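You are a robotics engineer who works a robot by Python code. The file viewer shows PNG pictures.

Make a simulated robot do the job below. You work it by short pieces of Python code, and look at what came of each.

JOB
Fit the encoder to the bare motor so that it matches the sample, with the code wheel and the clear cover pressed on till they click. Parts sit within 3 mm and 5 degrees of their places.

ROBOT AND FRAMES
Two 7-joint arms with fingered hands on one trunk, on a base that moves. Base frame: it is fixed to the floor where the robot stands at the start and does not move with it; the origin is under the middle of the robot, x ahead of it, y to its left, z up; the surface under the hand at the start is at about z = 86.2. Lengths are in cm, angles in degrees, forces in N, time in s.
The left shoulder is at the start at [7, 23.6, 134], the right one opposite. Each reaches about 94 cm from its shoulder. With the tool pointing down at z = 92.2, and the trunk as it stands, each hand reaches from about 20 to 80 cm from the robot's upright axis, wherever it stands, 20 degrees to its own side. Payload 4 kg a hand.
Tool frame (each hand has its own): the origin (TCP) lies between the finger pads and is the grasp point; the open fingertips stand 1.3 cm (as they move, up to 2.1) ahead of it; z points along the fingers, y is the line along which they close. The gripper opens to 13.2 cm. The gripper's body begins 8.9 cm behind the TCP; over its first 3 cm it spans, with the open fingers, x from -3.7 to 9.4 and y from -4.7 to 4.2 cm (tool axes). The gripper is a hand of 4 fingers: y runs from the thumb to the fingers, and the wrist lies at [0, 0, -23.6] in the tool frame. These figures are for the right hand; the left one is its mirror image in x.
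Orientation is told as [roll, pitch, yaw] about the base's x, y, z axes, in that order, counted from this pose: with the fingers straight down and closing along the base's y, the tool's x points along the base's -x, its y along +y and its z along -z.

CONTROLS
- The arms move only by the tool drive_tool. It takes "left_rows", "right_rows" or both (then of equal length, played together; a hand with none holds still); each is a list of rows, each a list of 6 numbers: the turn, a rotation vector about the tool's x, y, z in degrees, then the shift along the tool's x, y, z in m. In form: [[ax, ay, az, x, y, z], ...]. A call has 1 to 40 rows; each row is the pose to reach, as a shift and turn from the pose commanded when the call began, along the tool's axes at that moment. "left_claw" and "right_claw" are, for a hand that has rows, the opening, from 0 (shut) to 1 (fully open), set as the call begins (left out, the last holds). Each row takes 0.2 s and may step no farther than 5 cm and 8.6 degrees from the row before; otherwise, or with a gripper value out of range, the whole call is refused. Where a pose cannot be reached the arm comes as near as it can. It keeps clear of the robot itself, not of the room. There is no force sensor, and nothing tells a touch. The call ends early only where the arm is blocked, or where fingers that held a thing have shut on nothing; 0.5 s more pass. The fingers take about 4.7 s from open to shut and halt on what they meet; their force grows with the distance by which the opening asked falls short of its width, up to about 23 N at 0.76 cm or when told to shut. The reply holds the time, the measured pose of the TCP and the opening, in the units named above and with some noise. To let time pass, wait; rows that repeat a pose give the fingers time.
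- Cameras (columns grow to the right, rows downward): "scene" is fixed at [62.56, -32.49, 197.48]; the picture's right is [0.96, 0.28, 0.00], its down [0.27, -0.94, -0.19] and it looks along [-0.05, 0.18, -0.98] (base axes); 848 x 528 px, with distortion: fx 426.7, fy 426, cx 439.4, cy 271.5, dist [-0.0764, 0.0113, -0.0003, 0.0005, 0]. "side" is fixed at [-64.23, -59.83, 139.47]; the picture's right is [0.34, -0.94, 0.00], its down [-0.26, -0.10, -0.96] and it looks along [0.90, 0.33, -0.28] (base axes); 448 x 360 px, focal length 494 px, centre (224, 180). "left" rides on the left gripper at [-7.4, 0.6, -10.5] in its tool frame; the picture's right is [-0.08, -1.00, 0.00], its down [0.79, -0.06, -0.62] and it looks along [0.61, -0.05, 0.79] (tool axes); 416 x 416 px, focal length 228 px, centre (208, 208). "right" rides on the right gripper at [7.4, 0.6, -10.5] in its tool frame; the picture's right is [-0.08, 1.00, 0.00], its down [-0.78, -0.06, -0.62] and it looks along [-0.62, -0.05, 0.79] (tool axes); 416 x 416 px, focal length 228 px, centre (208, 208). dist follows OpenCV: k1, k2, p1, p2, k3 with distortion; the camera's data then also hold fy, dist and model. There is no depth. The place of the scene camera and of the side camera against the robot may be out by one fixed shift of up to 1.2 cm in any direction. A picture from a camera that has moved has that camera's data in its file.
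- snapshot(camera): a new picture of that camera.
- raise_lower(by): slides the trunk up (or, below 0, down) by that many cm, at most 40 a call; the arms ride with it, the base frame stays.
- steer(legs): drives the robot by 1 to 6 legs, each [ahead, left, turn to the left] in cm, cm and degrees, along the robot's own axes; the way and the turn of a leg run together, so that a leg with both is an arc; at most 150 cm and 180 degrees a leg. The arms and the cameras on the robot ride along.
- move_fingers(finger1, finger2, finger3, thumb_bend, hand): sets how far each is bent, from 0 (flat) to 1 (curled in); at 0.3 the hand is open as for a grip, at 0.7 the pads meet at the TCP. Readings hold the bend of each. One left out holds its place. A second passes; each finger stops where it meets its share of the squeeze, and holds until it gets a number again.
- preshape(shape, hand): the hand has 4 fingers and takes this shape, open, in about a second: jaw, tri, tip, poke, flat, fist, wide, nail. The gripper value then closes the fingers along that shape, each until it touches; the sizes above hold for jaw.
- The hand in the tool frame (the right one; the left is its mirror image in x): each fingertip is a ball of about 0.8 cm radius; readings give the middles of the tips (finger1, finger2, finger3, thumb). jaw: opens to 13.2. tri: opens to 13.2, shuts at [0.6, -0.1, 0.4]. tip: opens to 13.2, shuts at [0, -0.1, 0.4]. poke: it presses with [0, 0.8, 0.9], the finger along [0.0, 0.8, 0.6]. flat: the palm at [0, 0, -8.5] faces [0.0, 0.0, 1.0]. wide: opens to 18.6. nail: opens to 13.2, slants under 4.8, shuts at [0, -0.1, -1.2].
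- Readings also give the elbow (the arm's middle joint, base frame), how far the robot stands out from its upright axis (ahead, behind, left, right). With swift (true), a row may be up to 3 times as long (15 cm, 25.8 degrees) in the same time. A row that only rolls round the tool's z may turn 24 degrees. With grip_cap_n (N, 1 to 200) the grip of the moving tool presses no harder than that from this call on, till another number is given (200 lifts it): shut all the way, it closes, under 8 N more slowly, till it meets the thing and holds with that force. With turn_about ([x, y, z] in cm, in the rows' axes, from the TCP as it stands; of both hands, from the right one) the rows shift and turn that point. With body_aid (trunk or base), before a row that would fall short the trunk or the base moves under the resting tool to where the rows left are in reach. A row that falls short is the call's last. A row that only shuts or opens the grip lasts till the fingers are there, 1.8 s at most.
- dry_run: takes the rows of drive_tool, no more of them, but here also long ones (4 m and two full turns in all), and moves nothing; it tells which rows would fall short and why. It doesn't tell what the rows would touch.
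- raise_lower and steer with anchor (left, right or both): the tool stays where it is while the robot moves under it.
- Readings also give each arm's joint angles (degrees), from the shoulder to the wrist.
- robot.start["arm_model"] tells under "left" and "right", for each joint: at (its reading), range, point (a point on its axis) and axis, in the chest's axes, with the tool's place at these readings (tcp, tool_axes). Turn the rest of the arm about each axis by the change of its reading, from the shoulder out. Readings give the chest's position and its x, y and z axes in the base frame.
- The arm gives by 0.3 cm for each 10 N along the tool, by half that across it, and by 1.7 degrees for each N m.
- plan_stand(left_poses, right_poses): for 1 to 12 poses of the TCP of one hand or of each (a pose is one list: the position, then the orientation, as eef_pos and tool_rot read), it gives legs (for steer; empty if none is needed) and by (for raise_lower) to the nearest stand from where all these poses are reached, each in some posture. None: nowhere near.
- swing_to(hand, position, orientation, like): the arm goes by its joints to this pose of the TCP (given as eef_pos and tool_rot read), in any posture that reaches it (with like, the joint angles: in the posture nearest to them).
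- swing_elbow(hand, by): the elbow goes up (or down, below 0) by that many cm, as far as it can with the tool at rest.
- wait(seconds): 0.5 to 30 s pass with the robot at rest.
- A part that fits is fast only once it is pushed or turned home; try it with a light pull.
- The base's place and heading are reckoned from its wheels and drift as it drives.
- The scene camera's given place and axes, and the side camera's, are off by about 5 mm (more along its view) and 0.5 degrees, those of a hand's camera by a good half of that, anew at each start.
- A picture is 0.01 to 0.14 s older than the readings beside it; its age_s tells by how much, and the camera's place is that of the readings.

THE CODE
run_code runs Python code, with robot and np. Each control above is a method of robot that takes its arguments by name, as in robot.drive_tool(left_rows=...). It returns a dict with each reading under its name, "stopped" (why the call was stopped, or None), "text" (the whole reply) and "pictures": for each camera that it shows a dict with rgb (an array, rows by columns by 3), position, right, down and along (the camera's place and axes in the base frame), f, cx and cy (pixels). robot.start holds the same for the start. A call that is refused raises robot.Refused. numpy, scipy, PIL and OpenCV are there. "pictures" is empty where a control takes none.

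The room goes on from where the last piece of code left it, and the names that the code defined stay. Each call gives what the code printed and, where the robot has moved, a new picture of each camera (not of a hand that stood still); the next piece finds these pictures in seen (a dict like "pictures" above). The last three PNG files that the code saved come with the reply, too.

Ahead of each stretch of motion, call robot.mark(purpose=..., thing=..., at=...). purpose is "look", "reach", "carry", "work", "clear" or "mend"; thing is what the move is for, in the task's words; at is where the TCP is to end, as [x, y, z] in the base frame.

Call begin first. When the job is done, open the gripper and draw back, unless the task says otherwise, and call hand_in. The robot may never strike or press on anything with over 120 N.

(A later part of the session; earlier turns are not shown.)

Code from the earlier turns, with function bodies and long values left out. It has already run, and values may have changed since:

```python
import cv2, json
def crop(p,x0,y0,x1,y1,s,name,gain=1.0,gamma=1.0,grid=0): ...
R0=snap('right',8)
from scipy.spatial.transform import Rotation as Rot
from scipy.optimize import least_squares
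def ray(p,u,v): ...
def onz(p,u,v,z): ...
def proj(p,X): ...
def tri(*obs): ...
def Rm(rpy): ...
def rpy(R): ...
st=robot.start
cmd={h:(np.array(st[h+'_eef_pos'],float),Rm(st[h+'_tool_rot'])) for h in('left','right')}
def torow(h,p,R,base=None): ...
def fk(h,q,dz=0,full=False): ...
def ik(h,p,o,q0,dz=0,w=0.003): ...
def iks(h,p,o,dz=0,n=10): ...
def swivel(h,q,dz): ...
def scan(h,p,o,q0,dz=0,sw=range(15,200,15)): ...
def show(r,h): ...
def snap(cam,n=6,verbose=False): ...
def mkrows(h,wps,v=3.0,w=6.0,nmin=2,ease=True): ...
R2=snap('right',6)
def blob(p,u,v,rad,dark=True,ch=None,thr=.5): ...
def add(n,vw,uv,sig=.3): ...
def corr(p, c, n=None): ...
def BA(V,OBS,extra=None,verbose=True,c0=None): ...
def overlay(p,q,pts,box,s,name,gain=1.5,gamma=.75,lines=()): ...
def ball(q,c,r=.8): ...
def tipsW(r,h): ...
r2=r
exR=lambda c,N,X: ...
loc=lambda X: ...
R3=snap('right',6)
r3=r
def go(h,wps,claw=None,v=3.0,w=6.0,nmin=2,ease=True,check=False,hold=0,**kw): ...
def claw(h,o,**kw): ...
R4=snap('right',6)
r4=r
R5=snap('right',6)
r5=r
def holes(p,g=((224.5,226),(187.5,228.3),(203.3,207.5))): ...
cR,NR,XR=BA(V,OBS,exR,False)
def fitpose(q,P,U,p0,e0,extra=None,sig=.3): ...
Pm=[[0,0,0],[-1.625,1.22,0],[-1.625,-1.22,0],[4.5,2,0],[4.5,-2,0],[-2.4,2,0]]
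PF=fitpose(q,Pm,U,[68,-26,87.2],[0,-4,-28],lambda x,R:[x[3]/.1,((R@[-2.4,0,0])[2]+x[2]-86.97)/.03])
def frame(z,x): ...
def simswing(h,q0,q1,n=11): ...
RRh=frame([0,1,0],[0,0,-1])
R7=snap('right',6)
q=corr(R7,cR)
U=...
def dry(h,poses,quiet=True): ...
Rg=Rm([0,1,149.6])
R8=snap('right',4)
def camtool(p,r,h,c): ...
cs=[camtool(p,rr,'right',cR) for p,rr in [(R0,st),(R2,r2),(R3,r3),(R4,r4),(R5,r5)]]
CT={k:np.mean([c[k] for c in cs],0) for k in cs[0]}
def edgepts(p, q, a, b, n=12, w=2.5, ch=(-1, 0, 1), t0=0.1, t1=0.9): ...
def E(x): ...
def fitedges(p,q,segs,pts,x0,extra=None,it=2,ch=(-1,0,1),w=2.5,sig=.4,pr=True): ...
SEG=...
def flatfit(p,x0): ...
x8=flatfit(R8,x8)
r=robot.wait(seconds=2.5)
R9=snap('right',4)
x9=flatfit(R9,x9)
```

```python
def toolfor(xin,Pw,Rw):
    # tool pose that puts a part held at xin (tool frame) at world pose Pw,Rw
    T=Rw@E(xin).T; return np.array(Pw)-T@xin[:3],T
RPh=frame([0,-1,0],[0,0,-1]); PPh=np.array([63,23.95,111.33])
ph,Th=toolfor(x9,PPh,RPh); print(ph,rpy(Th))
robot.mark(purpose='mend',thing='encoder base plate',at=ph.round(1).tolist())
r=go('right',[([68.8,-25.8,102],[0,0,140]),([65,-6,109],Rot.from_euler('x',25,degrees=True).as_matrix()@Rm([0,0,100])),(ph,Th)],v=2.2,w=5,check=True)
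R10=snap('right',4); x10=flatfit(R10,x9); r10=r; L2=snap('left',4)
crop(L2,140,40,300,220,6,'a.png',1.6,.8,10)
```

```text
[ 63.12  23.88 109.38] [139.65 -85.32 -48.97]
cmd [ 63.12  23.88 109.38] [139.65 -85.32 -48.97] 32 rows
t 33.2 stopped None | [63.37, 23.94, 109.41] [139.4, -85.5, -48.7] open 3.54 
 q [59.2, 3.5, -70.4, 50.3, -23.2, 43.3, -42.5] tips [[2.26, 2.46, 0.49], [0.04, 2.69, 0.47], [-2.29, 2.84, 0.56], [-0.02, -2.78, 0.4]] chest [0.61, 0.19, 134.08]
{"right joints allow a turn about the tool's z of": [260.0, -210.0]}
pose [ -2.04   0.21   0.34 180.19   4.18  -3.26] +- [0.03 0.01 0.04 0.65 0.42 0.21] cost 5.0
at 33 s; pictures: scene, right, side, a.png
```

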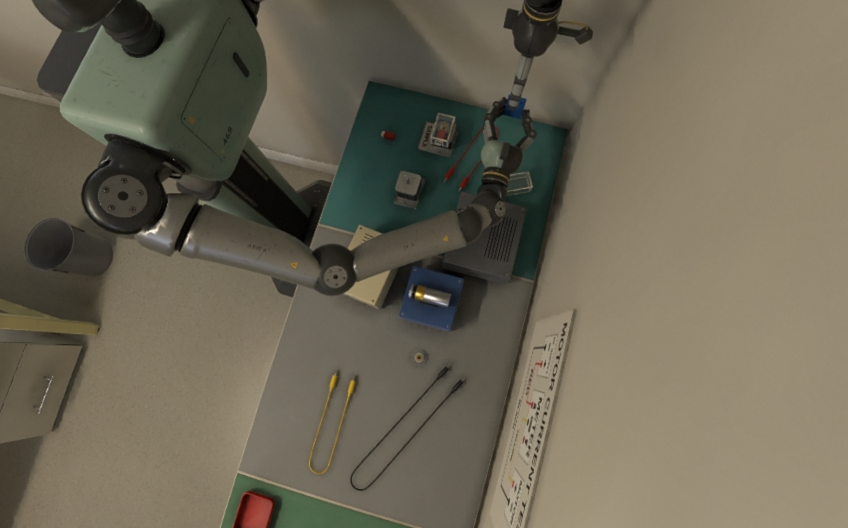

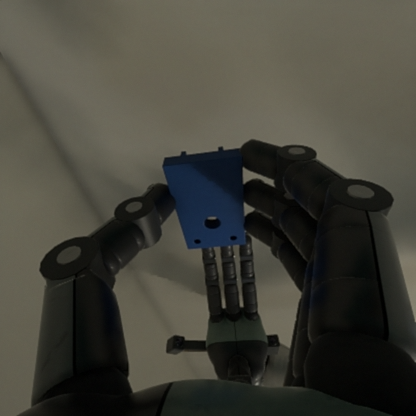

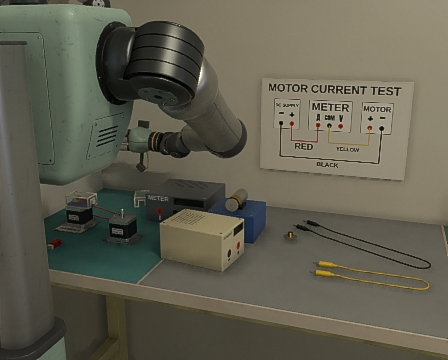

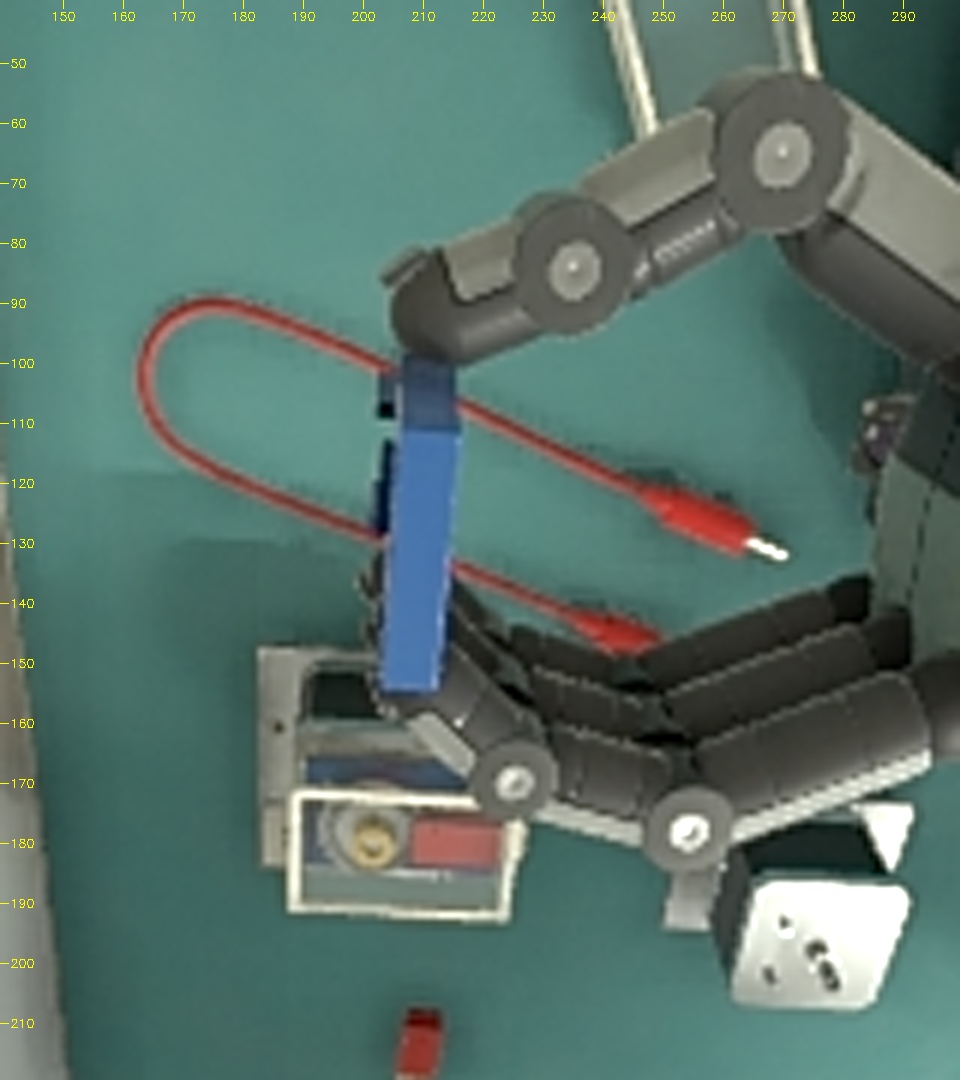

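```python
qL=corr(L2,np.zeros(6))
c4=np.array([onz(qL,*u,113.8) for u in [(205.8,111),(216,111.7),(212.7,154.3),(203,154)]]); print(c4,c4.mean(0), r['left_eef_pos'])
print('plate by right',np.array(r['right_eef_pos'])+Rm(r['right_tool_rot'])@(x9[:3]+E(x9)@[-2.4,0,-.4]))
robot.mark(purpose='mend',thing='encoder base plate',at=[63.2,24.3,113.6])
r=go('left',[([63.2,24.25,116.5],[0,0,0]),([63.2,24.25,113.6],[0,0,0])],claw=3.4,v=1.2,check=True)
L3=snap('left',4); R11=snap('right',4); r11=r
crop(L3,120,110,300,290,6,'a.png',1.6,.8,10)
crop(R11,120,130,320,330,5,'b.png',2.5,.7,10)
```

```text
[[ 64.52  25.01 113.8 ]
 [ 64.53  24.17 113.8 ]
 [ 60.73  24.09 113.8 ]
 [ 60.69  25.   113.8 ]] [ 62.62  24.57 113.8 ] [62.57, 24.6, 123.06]
plate by right [ 63.24  24.42 113.75]
cmd [ 63.2   24.25 113.6 ] [0. 0. 0.] 10 rows
t 36.2 stopped None | [63.02, 24.39, 113.66] [0.0, 0.1, 0.0] open 3.38 
 q [125.9, -20.9, 137.7, 79.5, 63.2, 38.4, -53.6] tips [[-2.25, 2.54, 0.51], [0.0, 2.44, 0.52], [2.31, 2.51, 0.51], [-0.04, -2.79, 0.46]] chest [0.63, 0.08, 133.94]
{"left joints allow a turn about the tool's z of": [0.0, -230.0]}
at 36 s; pictures: scene, left, side, a.png, b.png
```

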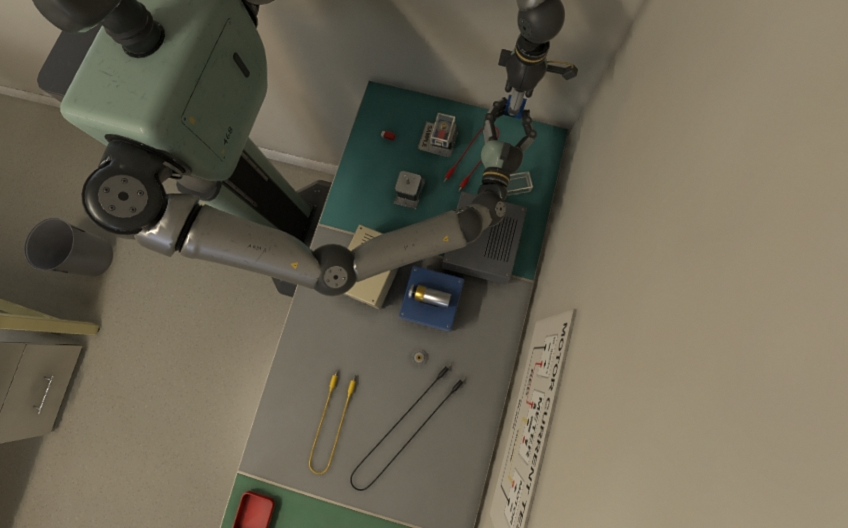

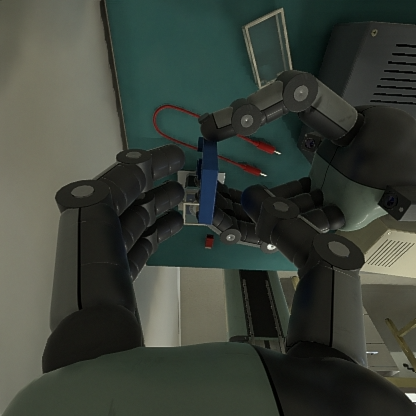

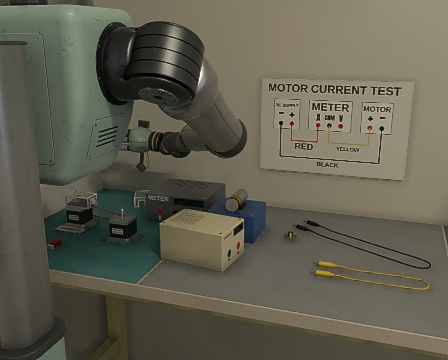

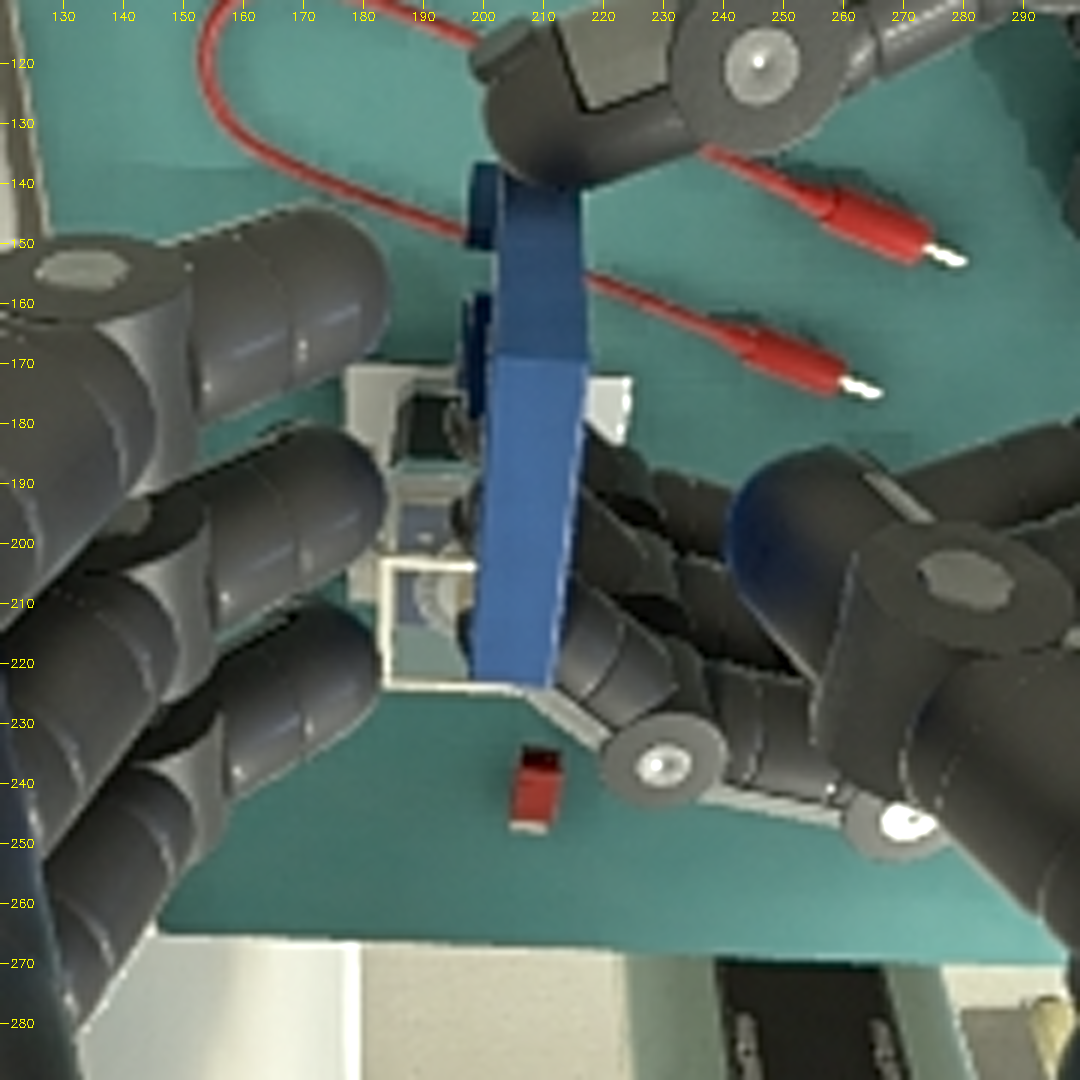

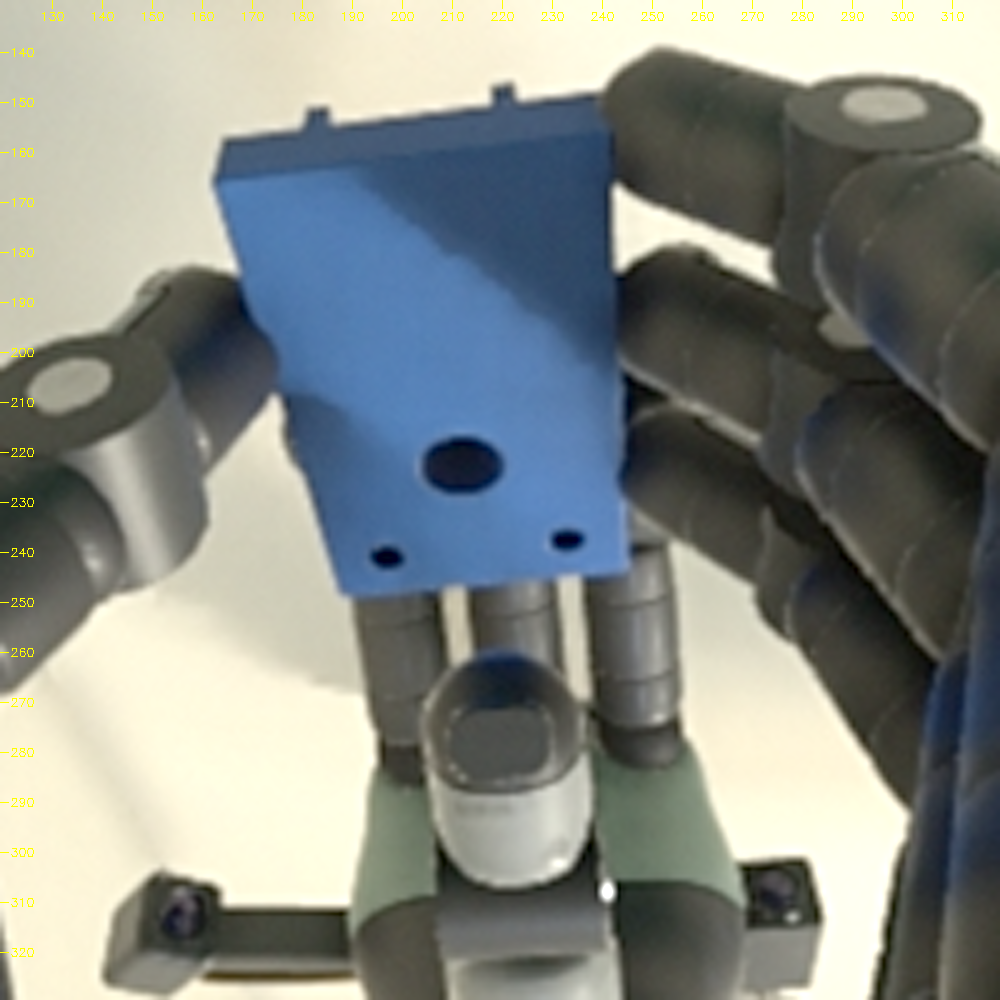

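```python
x11=flatfit(R11,x9)
xa=(x11+x9)/2
o,d=ray(CT,220.3,274); o=E(xa).T@(o-xa[:3]); d=E(xa).T@d; th=o+d*(2.4-o[2])/d[2]; print('thumb in plate frame',th, 'plate Y in world',RPh[:,1])
dw=RPh@(np.array([-1.72,0,2.4])-th); print(dw)
dw=np.clip(dw,-.4,.4)+[0,.27,0]
r=go('left',[(cmd['left'][0]+dw,[0,0,0])],claw=0,nmin=1,hold=8,grip_cap_n=10)
L4=snap('left',4); R12=snap('right',4); x12=flatfit(R12,xa)
crop(L4,120,110,300,290,6,'a.png',1.6,.8,10)
crop(R12,120,130,320,330,5,'b.png',2.5,.7,10)
```

```text
pose [ -2.03   0.22   0.32 180.26   4.17  -3.25] +- [0.03 0.01 0.04 0.74 0.44 0.21] cost 6.1
thumb in plate frame [-2.  -0.2  2.4] plate Y in world [1. 0. 0.]
[ 0.2   0.   -0.28]
cmd [ 63.4   24.52 113.32] [0. 0. 0.] 9 rows
t 38.1 stopped None | [63.2, 24.53, 113.22] [0.1, 0.1, 0.0] open 0.49 
 q [125.4, -20.5, 137.6, 78.9, 63.1, 38.4, -53.6] tips [[-2.34, 1.13, 0.51], [0.02, 1.08, 0.52], [2.35, 1.13, 0.47], [0.01, -1.06, 0.34]] chest [0.63, 0.08, 133.94]
{"left joints allow a turn about the tool's z of": [0.0, -230.0]}
pose [ -2.02   0.2    0.29 180.55   4.29  -3.  ] +- [0.03 0.01 0.04 0.69 0.44 0.27] cost 11.4
at 38 s; pictures: scene, left, side, a.png, b.png
```

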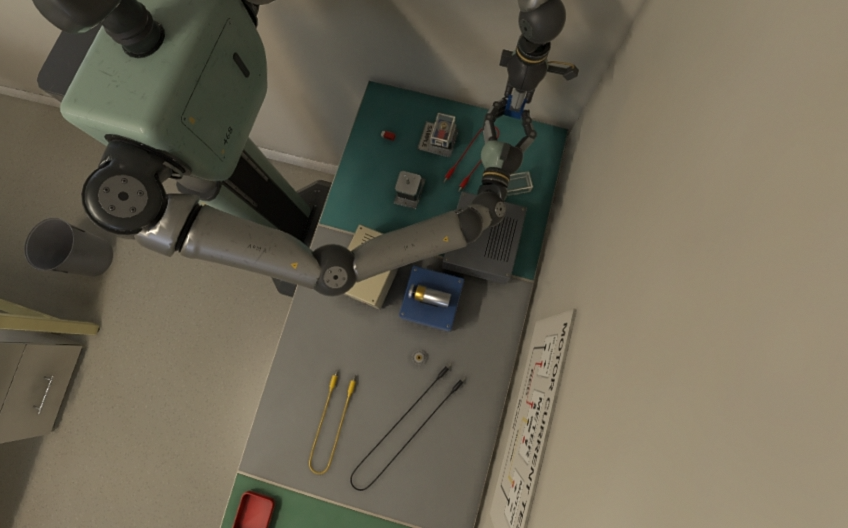

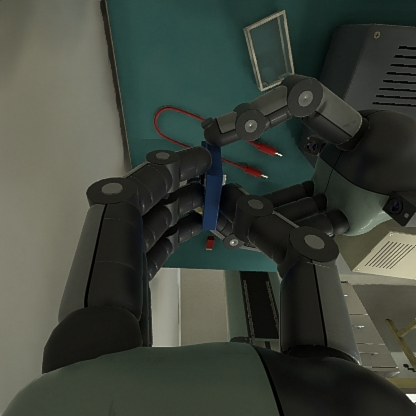

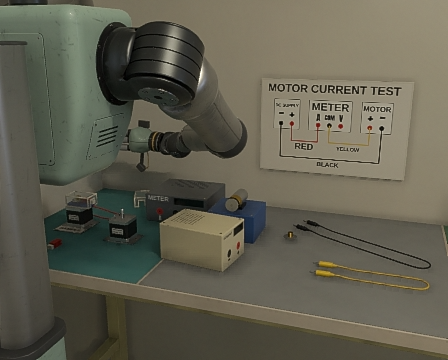

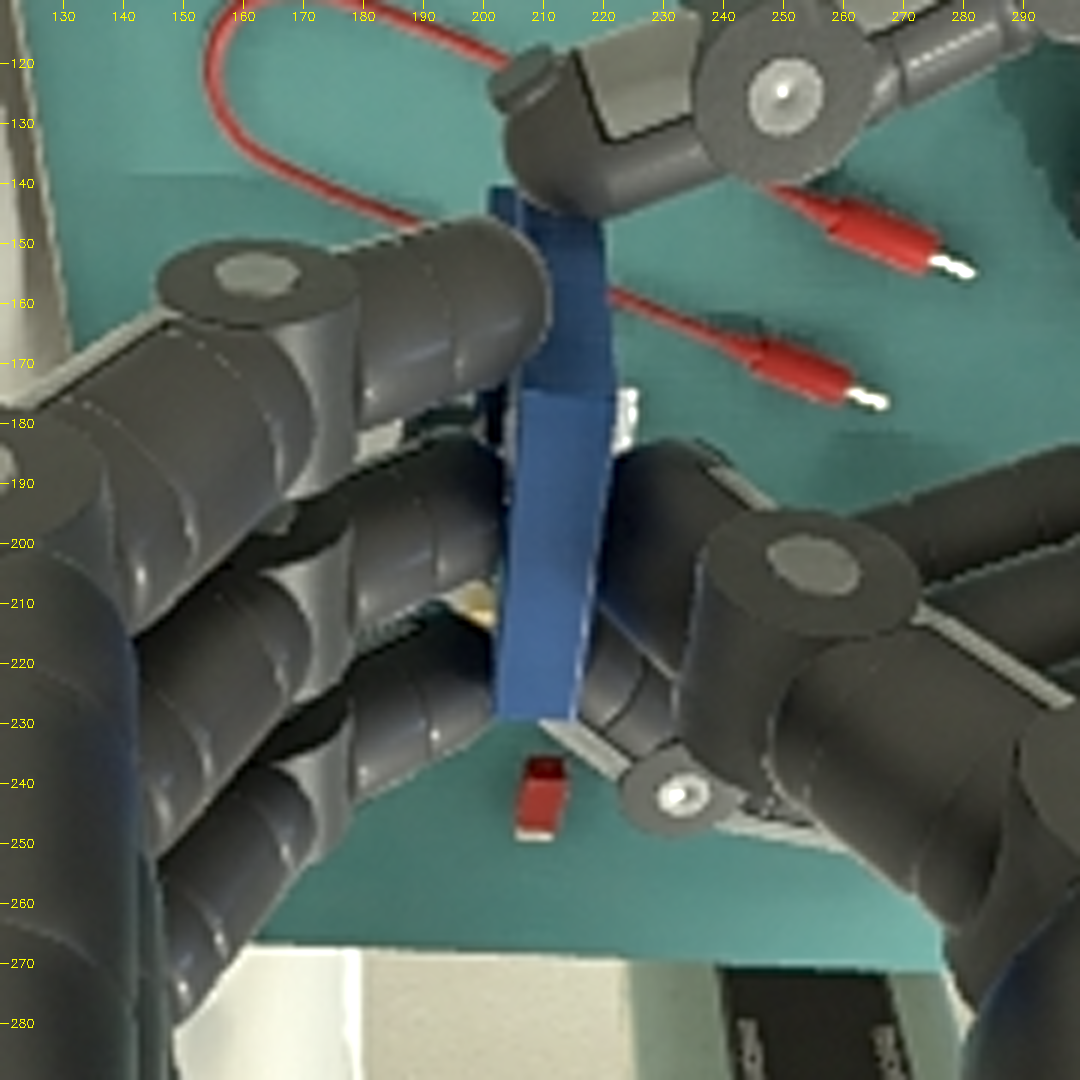

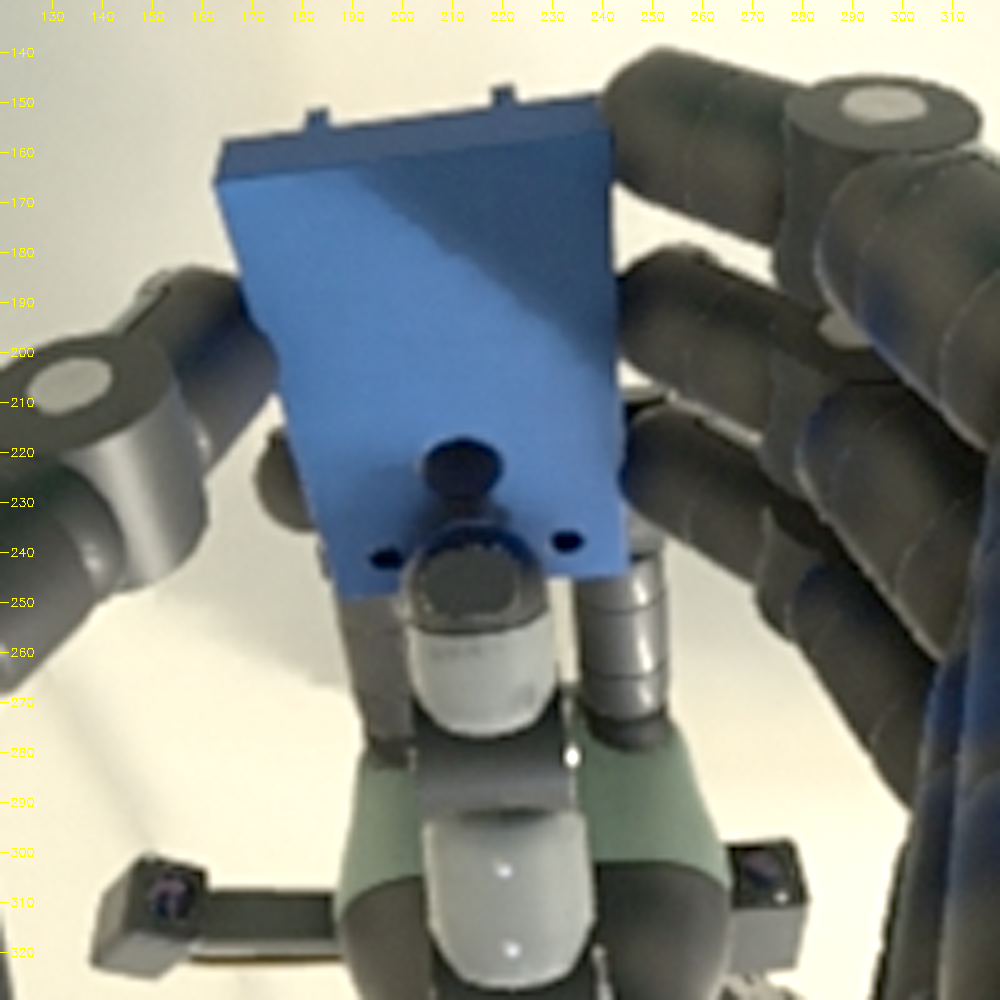

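```python
r=claw('right',8.5)
R13=snap('right',3); x13=flatfit(R13,x12); print(r['left_opening'])
ok=r['left_opening']>.3 and np.abs(x13[:3]-x12[:3]).max()<.5
def go2(wl,wr,n_kw={},cl=None,cr=None,**kw):
    rl,el=mkrows('left',wl,**n_kw); rr,er=mkrows('right',wr,**n_kw); n=max(len(rl),len(rr))
    rl+=[rl[-1]]*(n-len(rl)); rr+=[rr[-1]]*(n-len(rr))
    t=robot.dry_run(left_rows=rl,right_rows=rr)['text']
    if 'every row' not in t: print('NOT MOVED',t); return None
    if cl is not None: kw['left_claw']=cl/13.2
    if cr is not None: kw['right_claw']=cr/13.2
    r=robot.drive_tool(left_rows=rl,right_rows=rr,**kw); cmd['left']=el; cmd['right']=er; show(r,'left'); show(r,'right'); return r
if ok:
    pl=cmd['left'][0]
    r=go2([(pl,[0,0,90]),(pl,[0,0,180])],[([63.1,23.8,109.2],RRh)],dict(w=8))
R14=snap('right',4); L5=snap('left',4)
crop(L5,120,110,300,290,6,'a.png',1.6,.8,10)
crop(R14,120,110,320,310,6,'b.png',2.5,.7,10)
```

```text
t 40.0 stopped None | [63.36, 23.94, 109.4] [139.1, -85.3, -48.4] open 8.52 
 q [59.2, 3.6, -70.4, 50.5, -23.3, 43.2, -42.4] tips [[2.32, 4.96, 0.69], [0.07, 4.97, 0.5], [-2.32, 5.22, 0.66], [-0.01, -5.2, 0.41]] chest [0.63, 0.08, 133.94]
{"right joints allow a turn about the tool's z of": [260.0, -210.0]}
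pose [ -2.03   0.21   0.11 181.31   5.78  -3.79] +- [0.03 0.01 0.04 0.65 0.4  0.25] cost 10.1
0.45
NOT MOVED left hand would fall short: row 25 (row 25: the arm would meet the robot's body; short by 0.0 cm and 61.0 degrees; another posture of the arm reaches the last pose; with body_aid the robot looks for a place from which the rows are in reach)
left fingertips at the last pose, as now bent (base frame): [[60.8, 23.6, 112.9], [63.1, 23.5, 112.9], [65.4, 23.5, 112.8], [63.1, 25.7, 113.0]]
right fingertips at the last pose, as now bent (base frame): [[58.2, 24.4, 106.9], [58.2, 24.3, 109.2], [58.0, 24.4, 111.5], [68.4, 24.2, 109.2]]
at 40 s; pictures: scene, right, side, a.png, b.png
```

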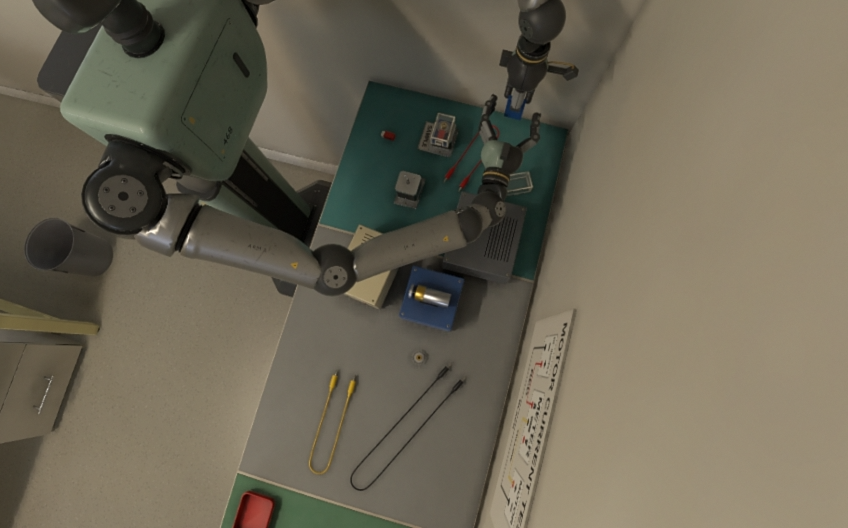

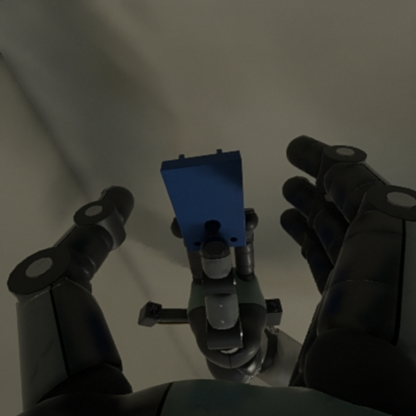

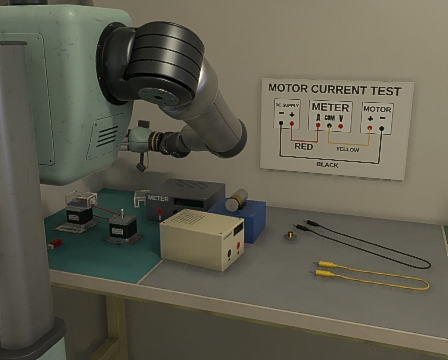

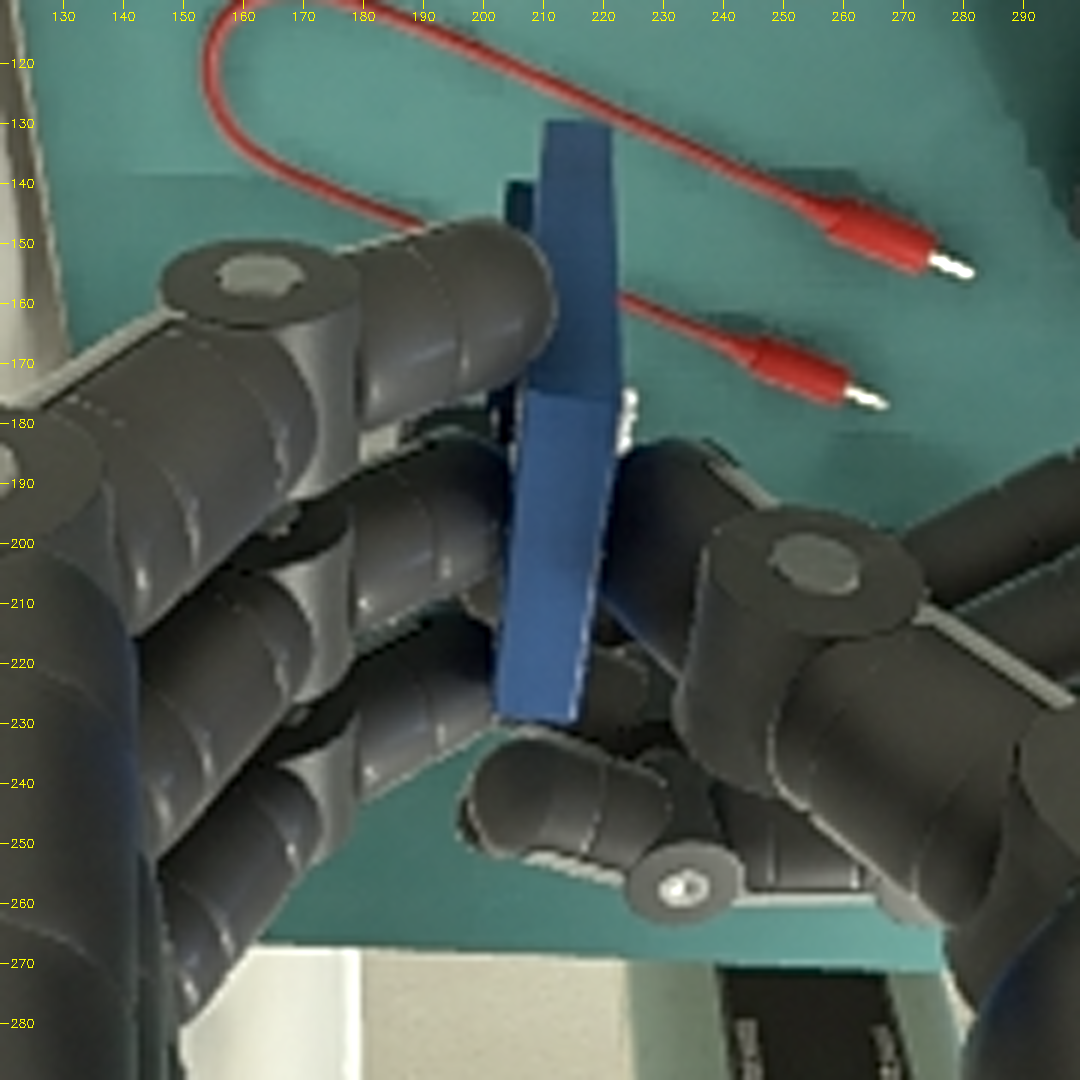

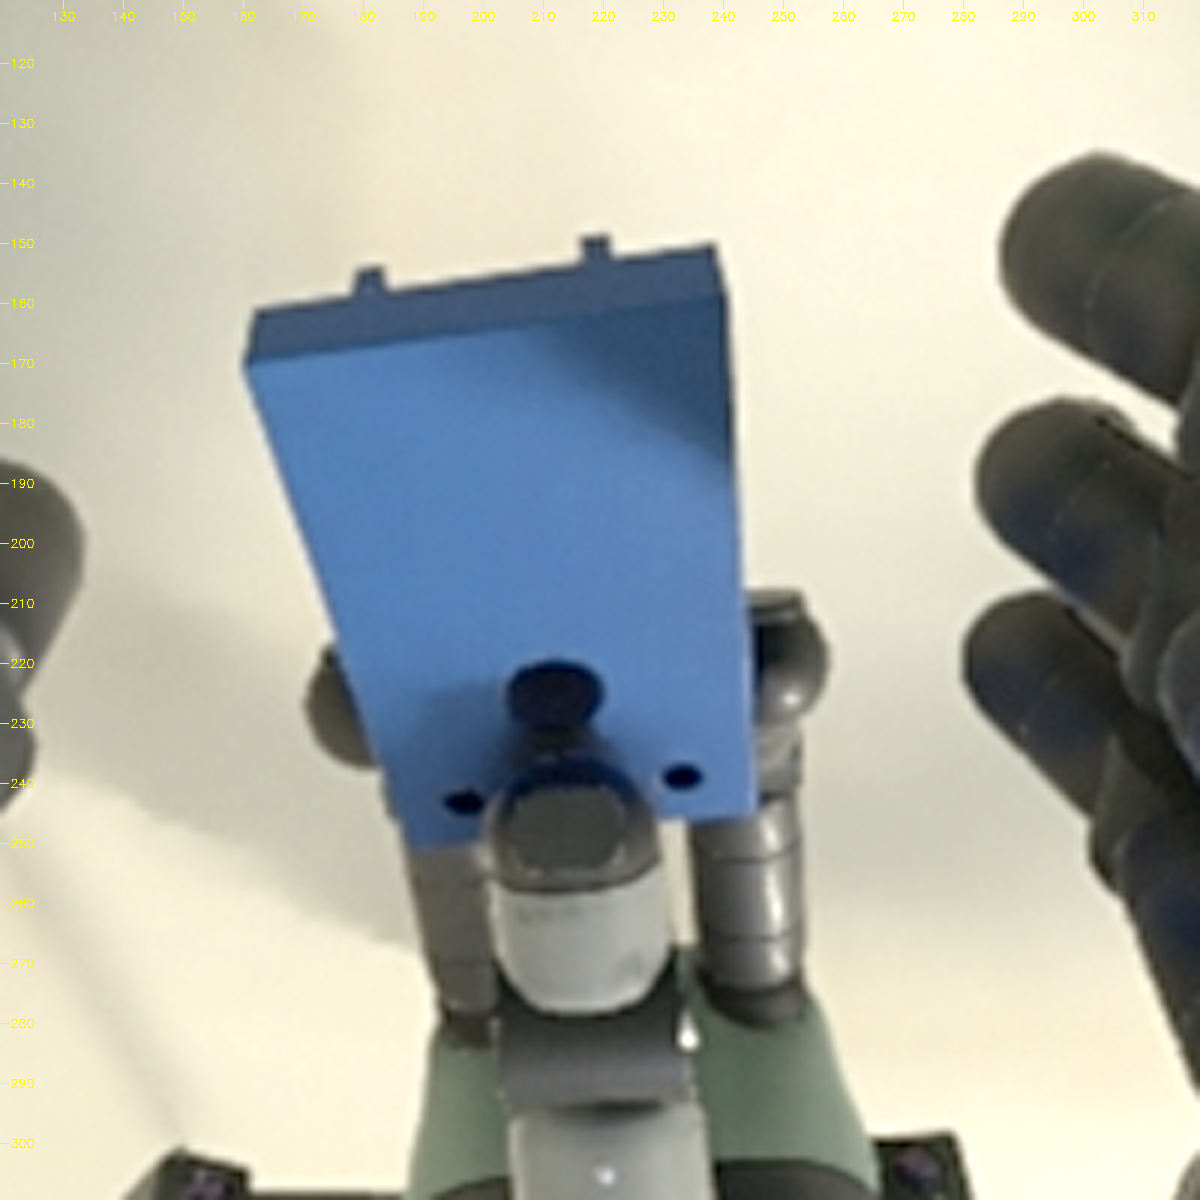

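```python
r=go2([(pl,[0,0,90]),(pl,[0,0,179.3])],[([63.1,23.8,109.2],RRh)],dict(w=8))
R14=snap('right',4); L5=snap('left',4); r14=r
crop(L5,120,90,300,270,6,'a.png',1.6,.8,10)
crop(R14,120,110,320,310,6,'b.png',2.5,.7,10)
```

```text
t 45.3 stopped None | [63.17, 24.66, 113.41] [-0.1, -0.1, 179.3] open 0.43 
 q [127.6, -18.5, 142.8, 80.2, 56.9, 41.1, 122.1] tips [[-2.3, 1.15, 0.56], [0.02, 1.08, 0.52], [2.33, 0.94, 0.47], [-0.02, -1.07, 0.34]] chest [0.6, 0.03, 134.08]
t 45.3 stopped None | [63.12, 23.84, 109.09] [-10.9, -89.9, 101.0] open 8.58 
 q [60.4, 5.0, -72.0, 53.3, -23.7, 39.6, -43.9] tips [[2.32, 4.96, 0.69], [0.07, 4.97, 0.5], [-2.29, 5.1, 0.62], [-0.01, -5.2, 0.41]] chest [0.6, 0.03, 134.08]
at 45 s; pictures: scene, right, left, side, a.png, b.png
```

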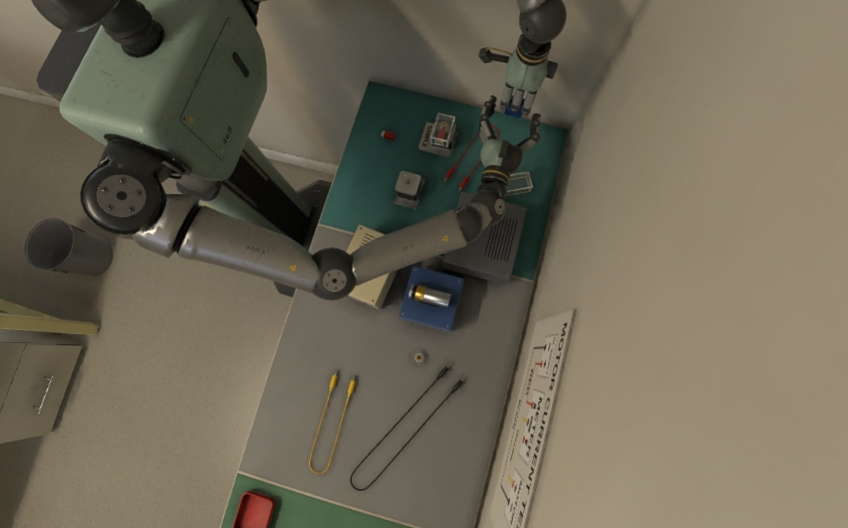

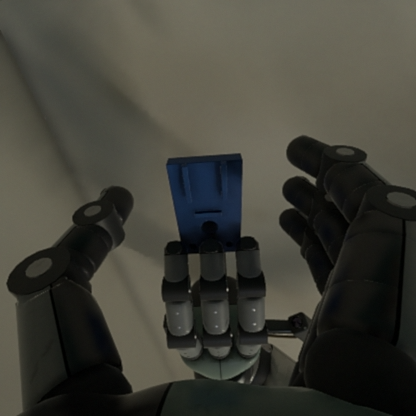

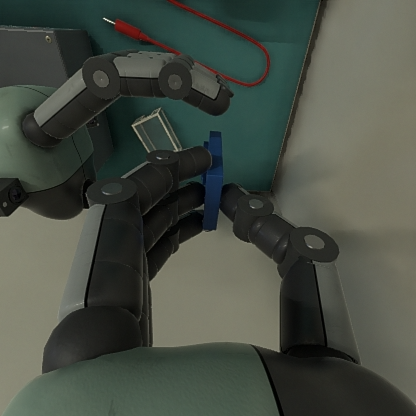

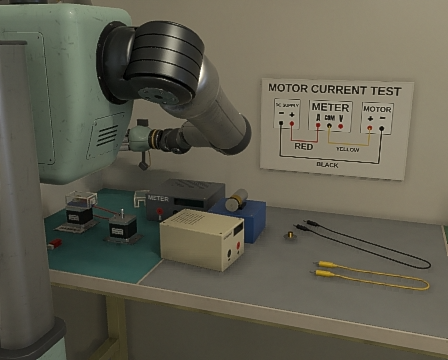

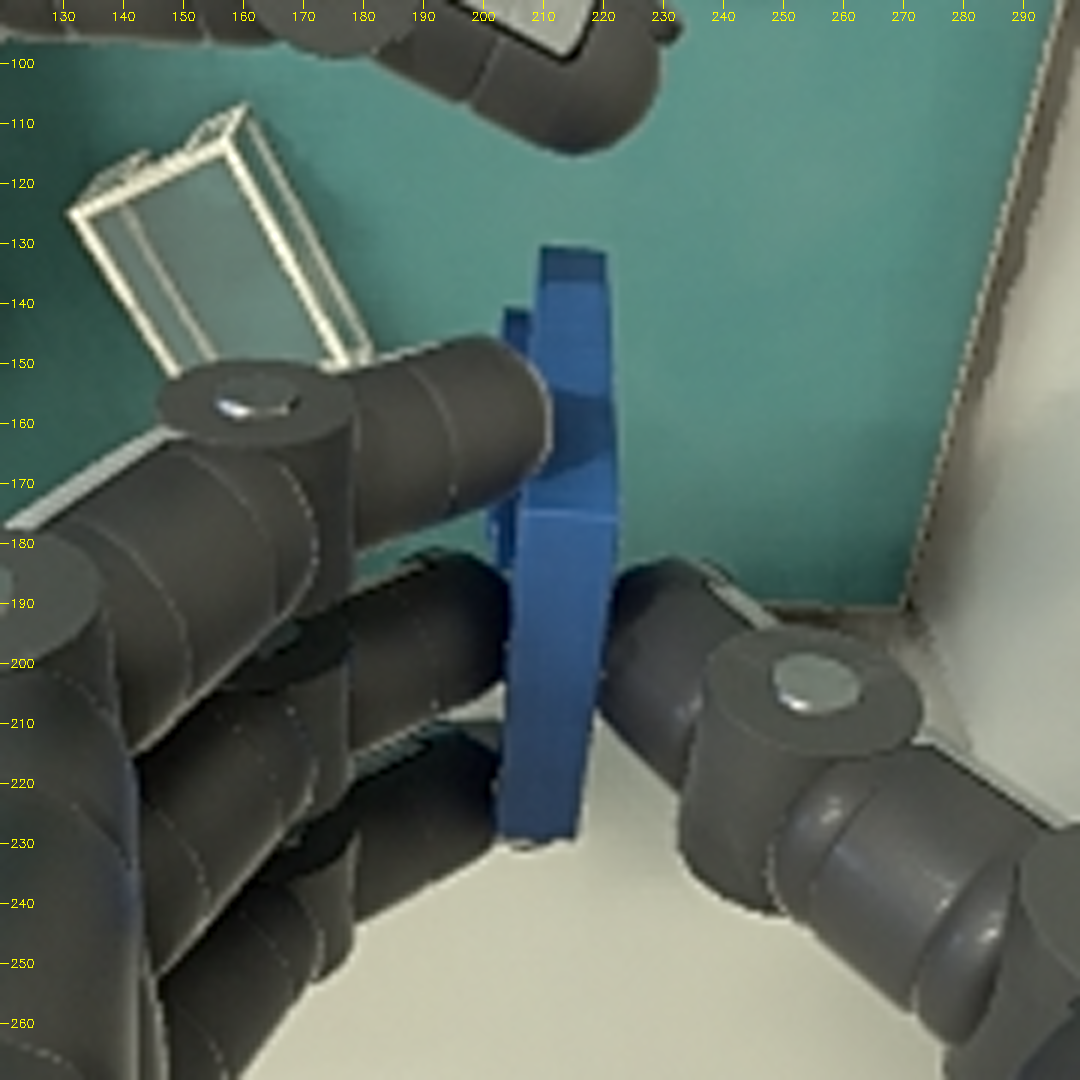

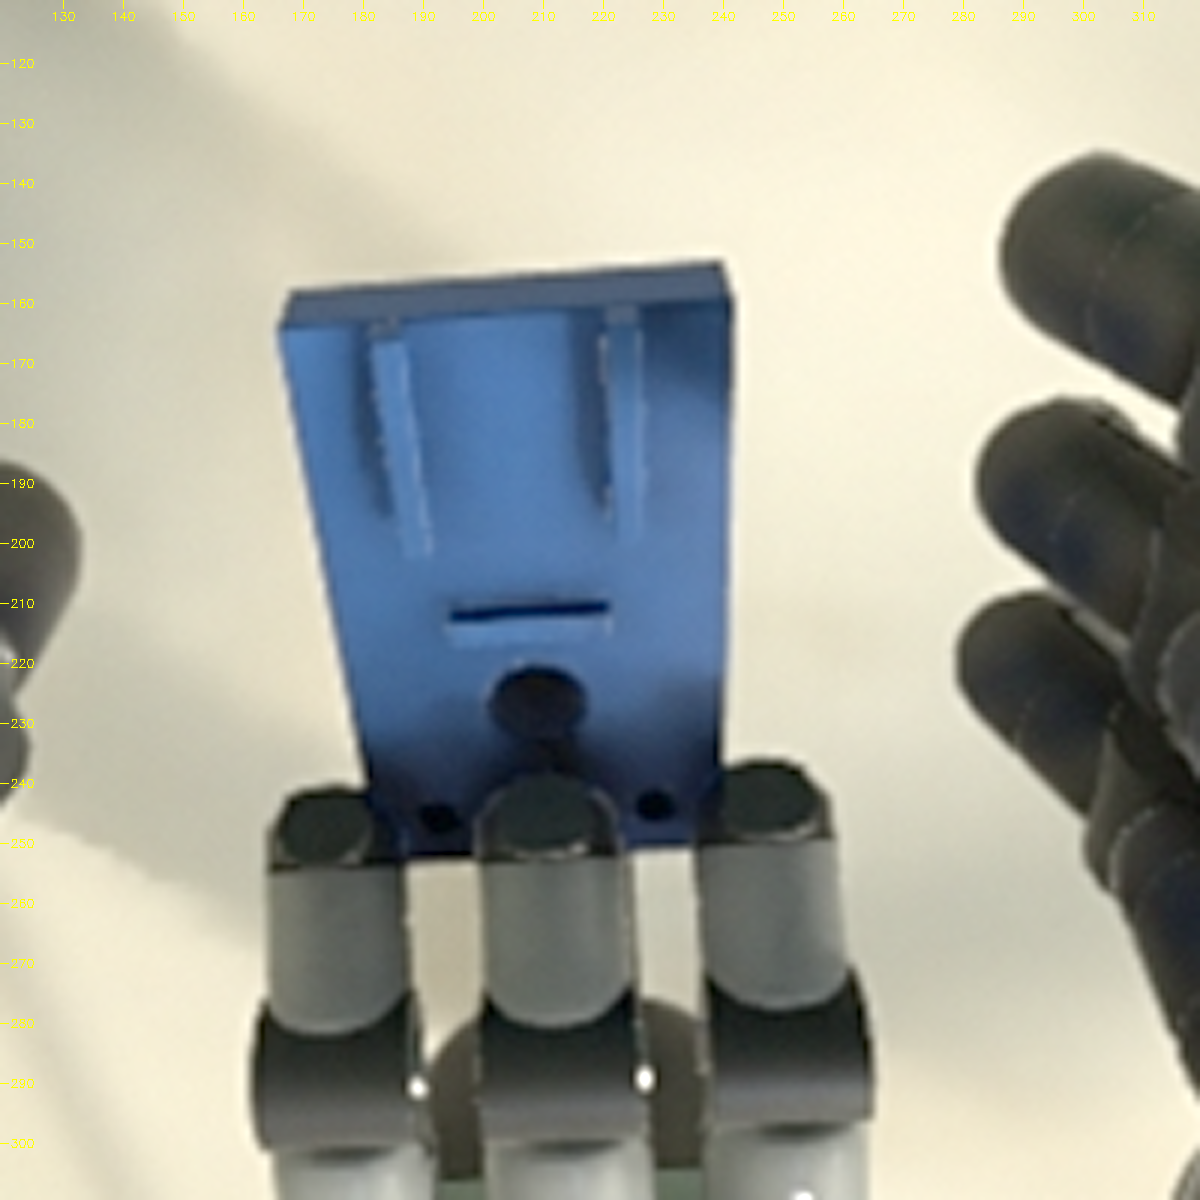

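```python
x14=fitpose(CT,[[0,0,0],[-1.625,1.22,0],[-1.625,-1.22,0],[4.5,2,0],[4.5,-2,0],[4.5,2,-.8],[4.5,-2,-.8]],[(209.2,226.7),(192.4,245.8),(228.5,243.7),(165.7,163.8),(241.7,159),(167.5,158),(239.8,153)],[-2,0,.3],[180,0,0])
SEG2=[[[4.5,2,-.8],[4.5,-2,-.8]],[[4.5,2,0],[-1,2,0]],[[4.5,-2,0],[-1,-2,0]]]
x14=fitedges(R14,CT,SEG2,[(Pm[1],(192.4,245.8)),(Pm[2],(228.5,243.7)),(Pm[0],(209.2,226.7))],x14,ch=(1,0,0))
# left view: right thumb ball against plate's faces
qL=corr(L5,np.zeros(6)); tw=tipsW(r14,'right')[3]; print('thumb',tw,proj(qL,tw),onz(qL,215.5,100.5,tw[2]))
print('plate bottom edge',onz(qL,209.5,130.5,106.9),onz(qL,220.3,131,106.9),'top',onz(qL,206.5,174.5,113.8),onz(qL,222.4,175.5,113.8))
o,d=ray(CT,247.5,248); o=E(x14).T@(o-x14[:3]); d=E(x14).T@d; print('left finger',o+d*(.65-o[2])/d[2])
```

```text
pose [ -2.37   0.     0.36 180.87  -2.31   0.59] +- [0.02 0.01 0.03 0.59 0.33 0.18] rms px 0.14
pose [ -2.32   0.01   0.29 181.1   -1.59   0.67] +- [0.03 0.01 0.04 0.8  0.52 0.24] cost 0.7
thumb [ 68.32  24.26 109.1 ] [[198.33 216.9 ]] [ 59.02  24.95 109.1 ]
plate bottom edge [ 61.63  24.78 106.9 ] [ 61.62  25.59 106.9 ] top [ 61.48  24.55 113.8 ] [ 61.49  25.36 113.8 ]
left finger [-1.45 -2.39  0.65]
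at 45 s; pictures: none, as the robot has not moved
```

```python
def shift_to(h,xnow,xwant):
    p0,T0=cmd[h]; Pw=p0+T0@xnow[:3]; Rw=T0@E(xnow); return toolfor(np.array(xwant,float),Pw,Rw)
xn=np.array([-2.35,0,.32,180.5,-2,.6])
pt,Tt=shift_to('right',xn,[-2.08,0,.06,180,0,0]); print(pt,rpy(Tt))
r=go('right',[(pt,Tt)],claw=0,nmin=2,hold=10,grip_cap_n=8)
R15=snap('right',4); L6=snap('left',4); print(r['left_opening'])
crop(L6,120,90,300,270,6,'a.png',1.6,.8,10)
crop(R15,120,110,320,310,6,'b.png',2.5,.7,10)
```

```text
[ 63.08  24.13 109.47] [162.8  -87.91 -73.31]
cmd [ 63.08  24.13 109.47] [162.8  -87.91 -73.31] 12 rows
t 48.2 stopped None | [62.99, 24.25, 109.47] [161.5, -88.1, -72.2] open 3.68 
 q [59.1, 4.7, -70.8, 53.6, -22.6, 39.4, -43.7] tips [[2.24, 2.16, 0.54], [0.0, 2.46, 0.53], [-2.35, 2.6, 0.66], [-0.01, -2.94, 0.36]] chest [0.61, 0.03, 134.08]
{"right joints allow a turn about the tool's z of": [270.0, -210.0]}
0.42
at 48 s; pictures: scene, right, side, a.png, b.png
```

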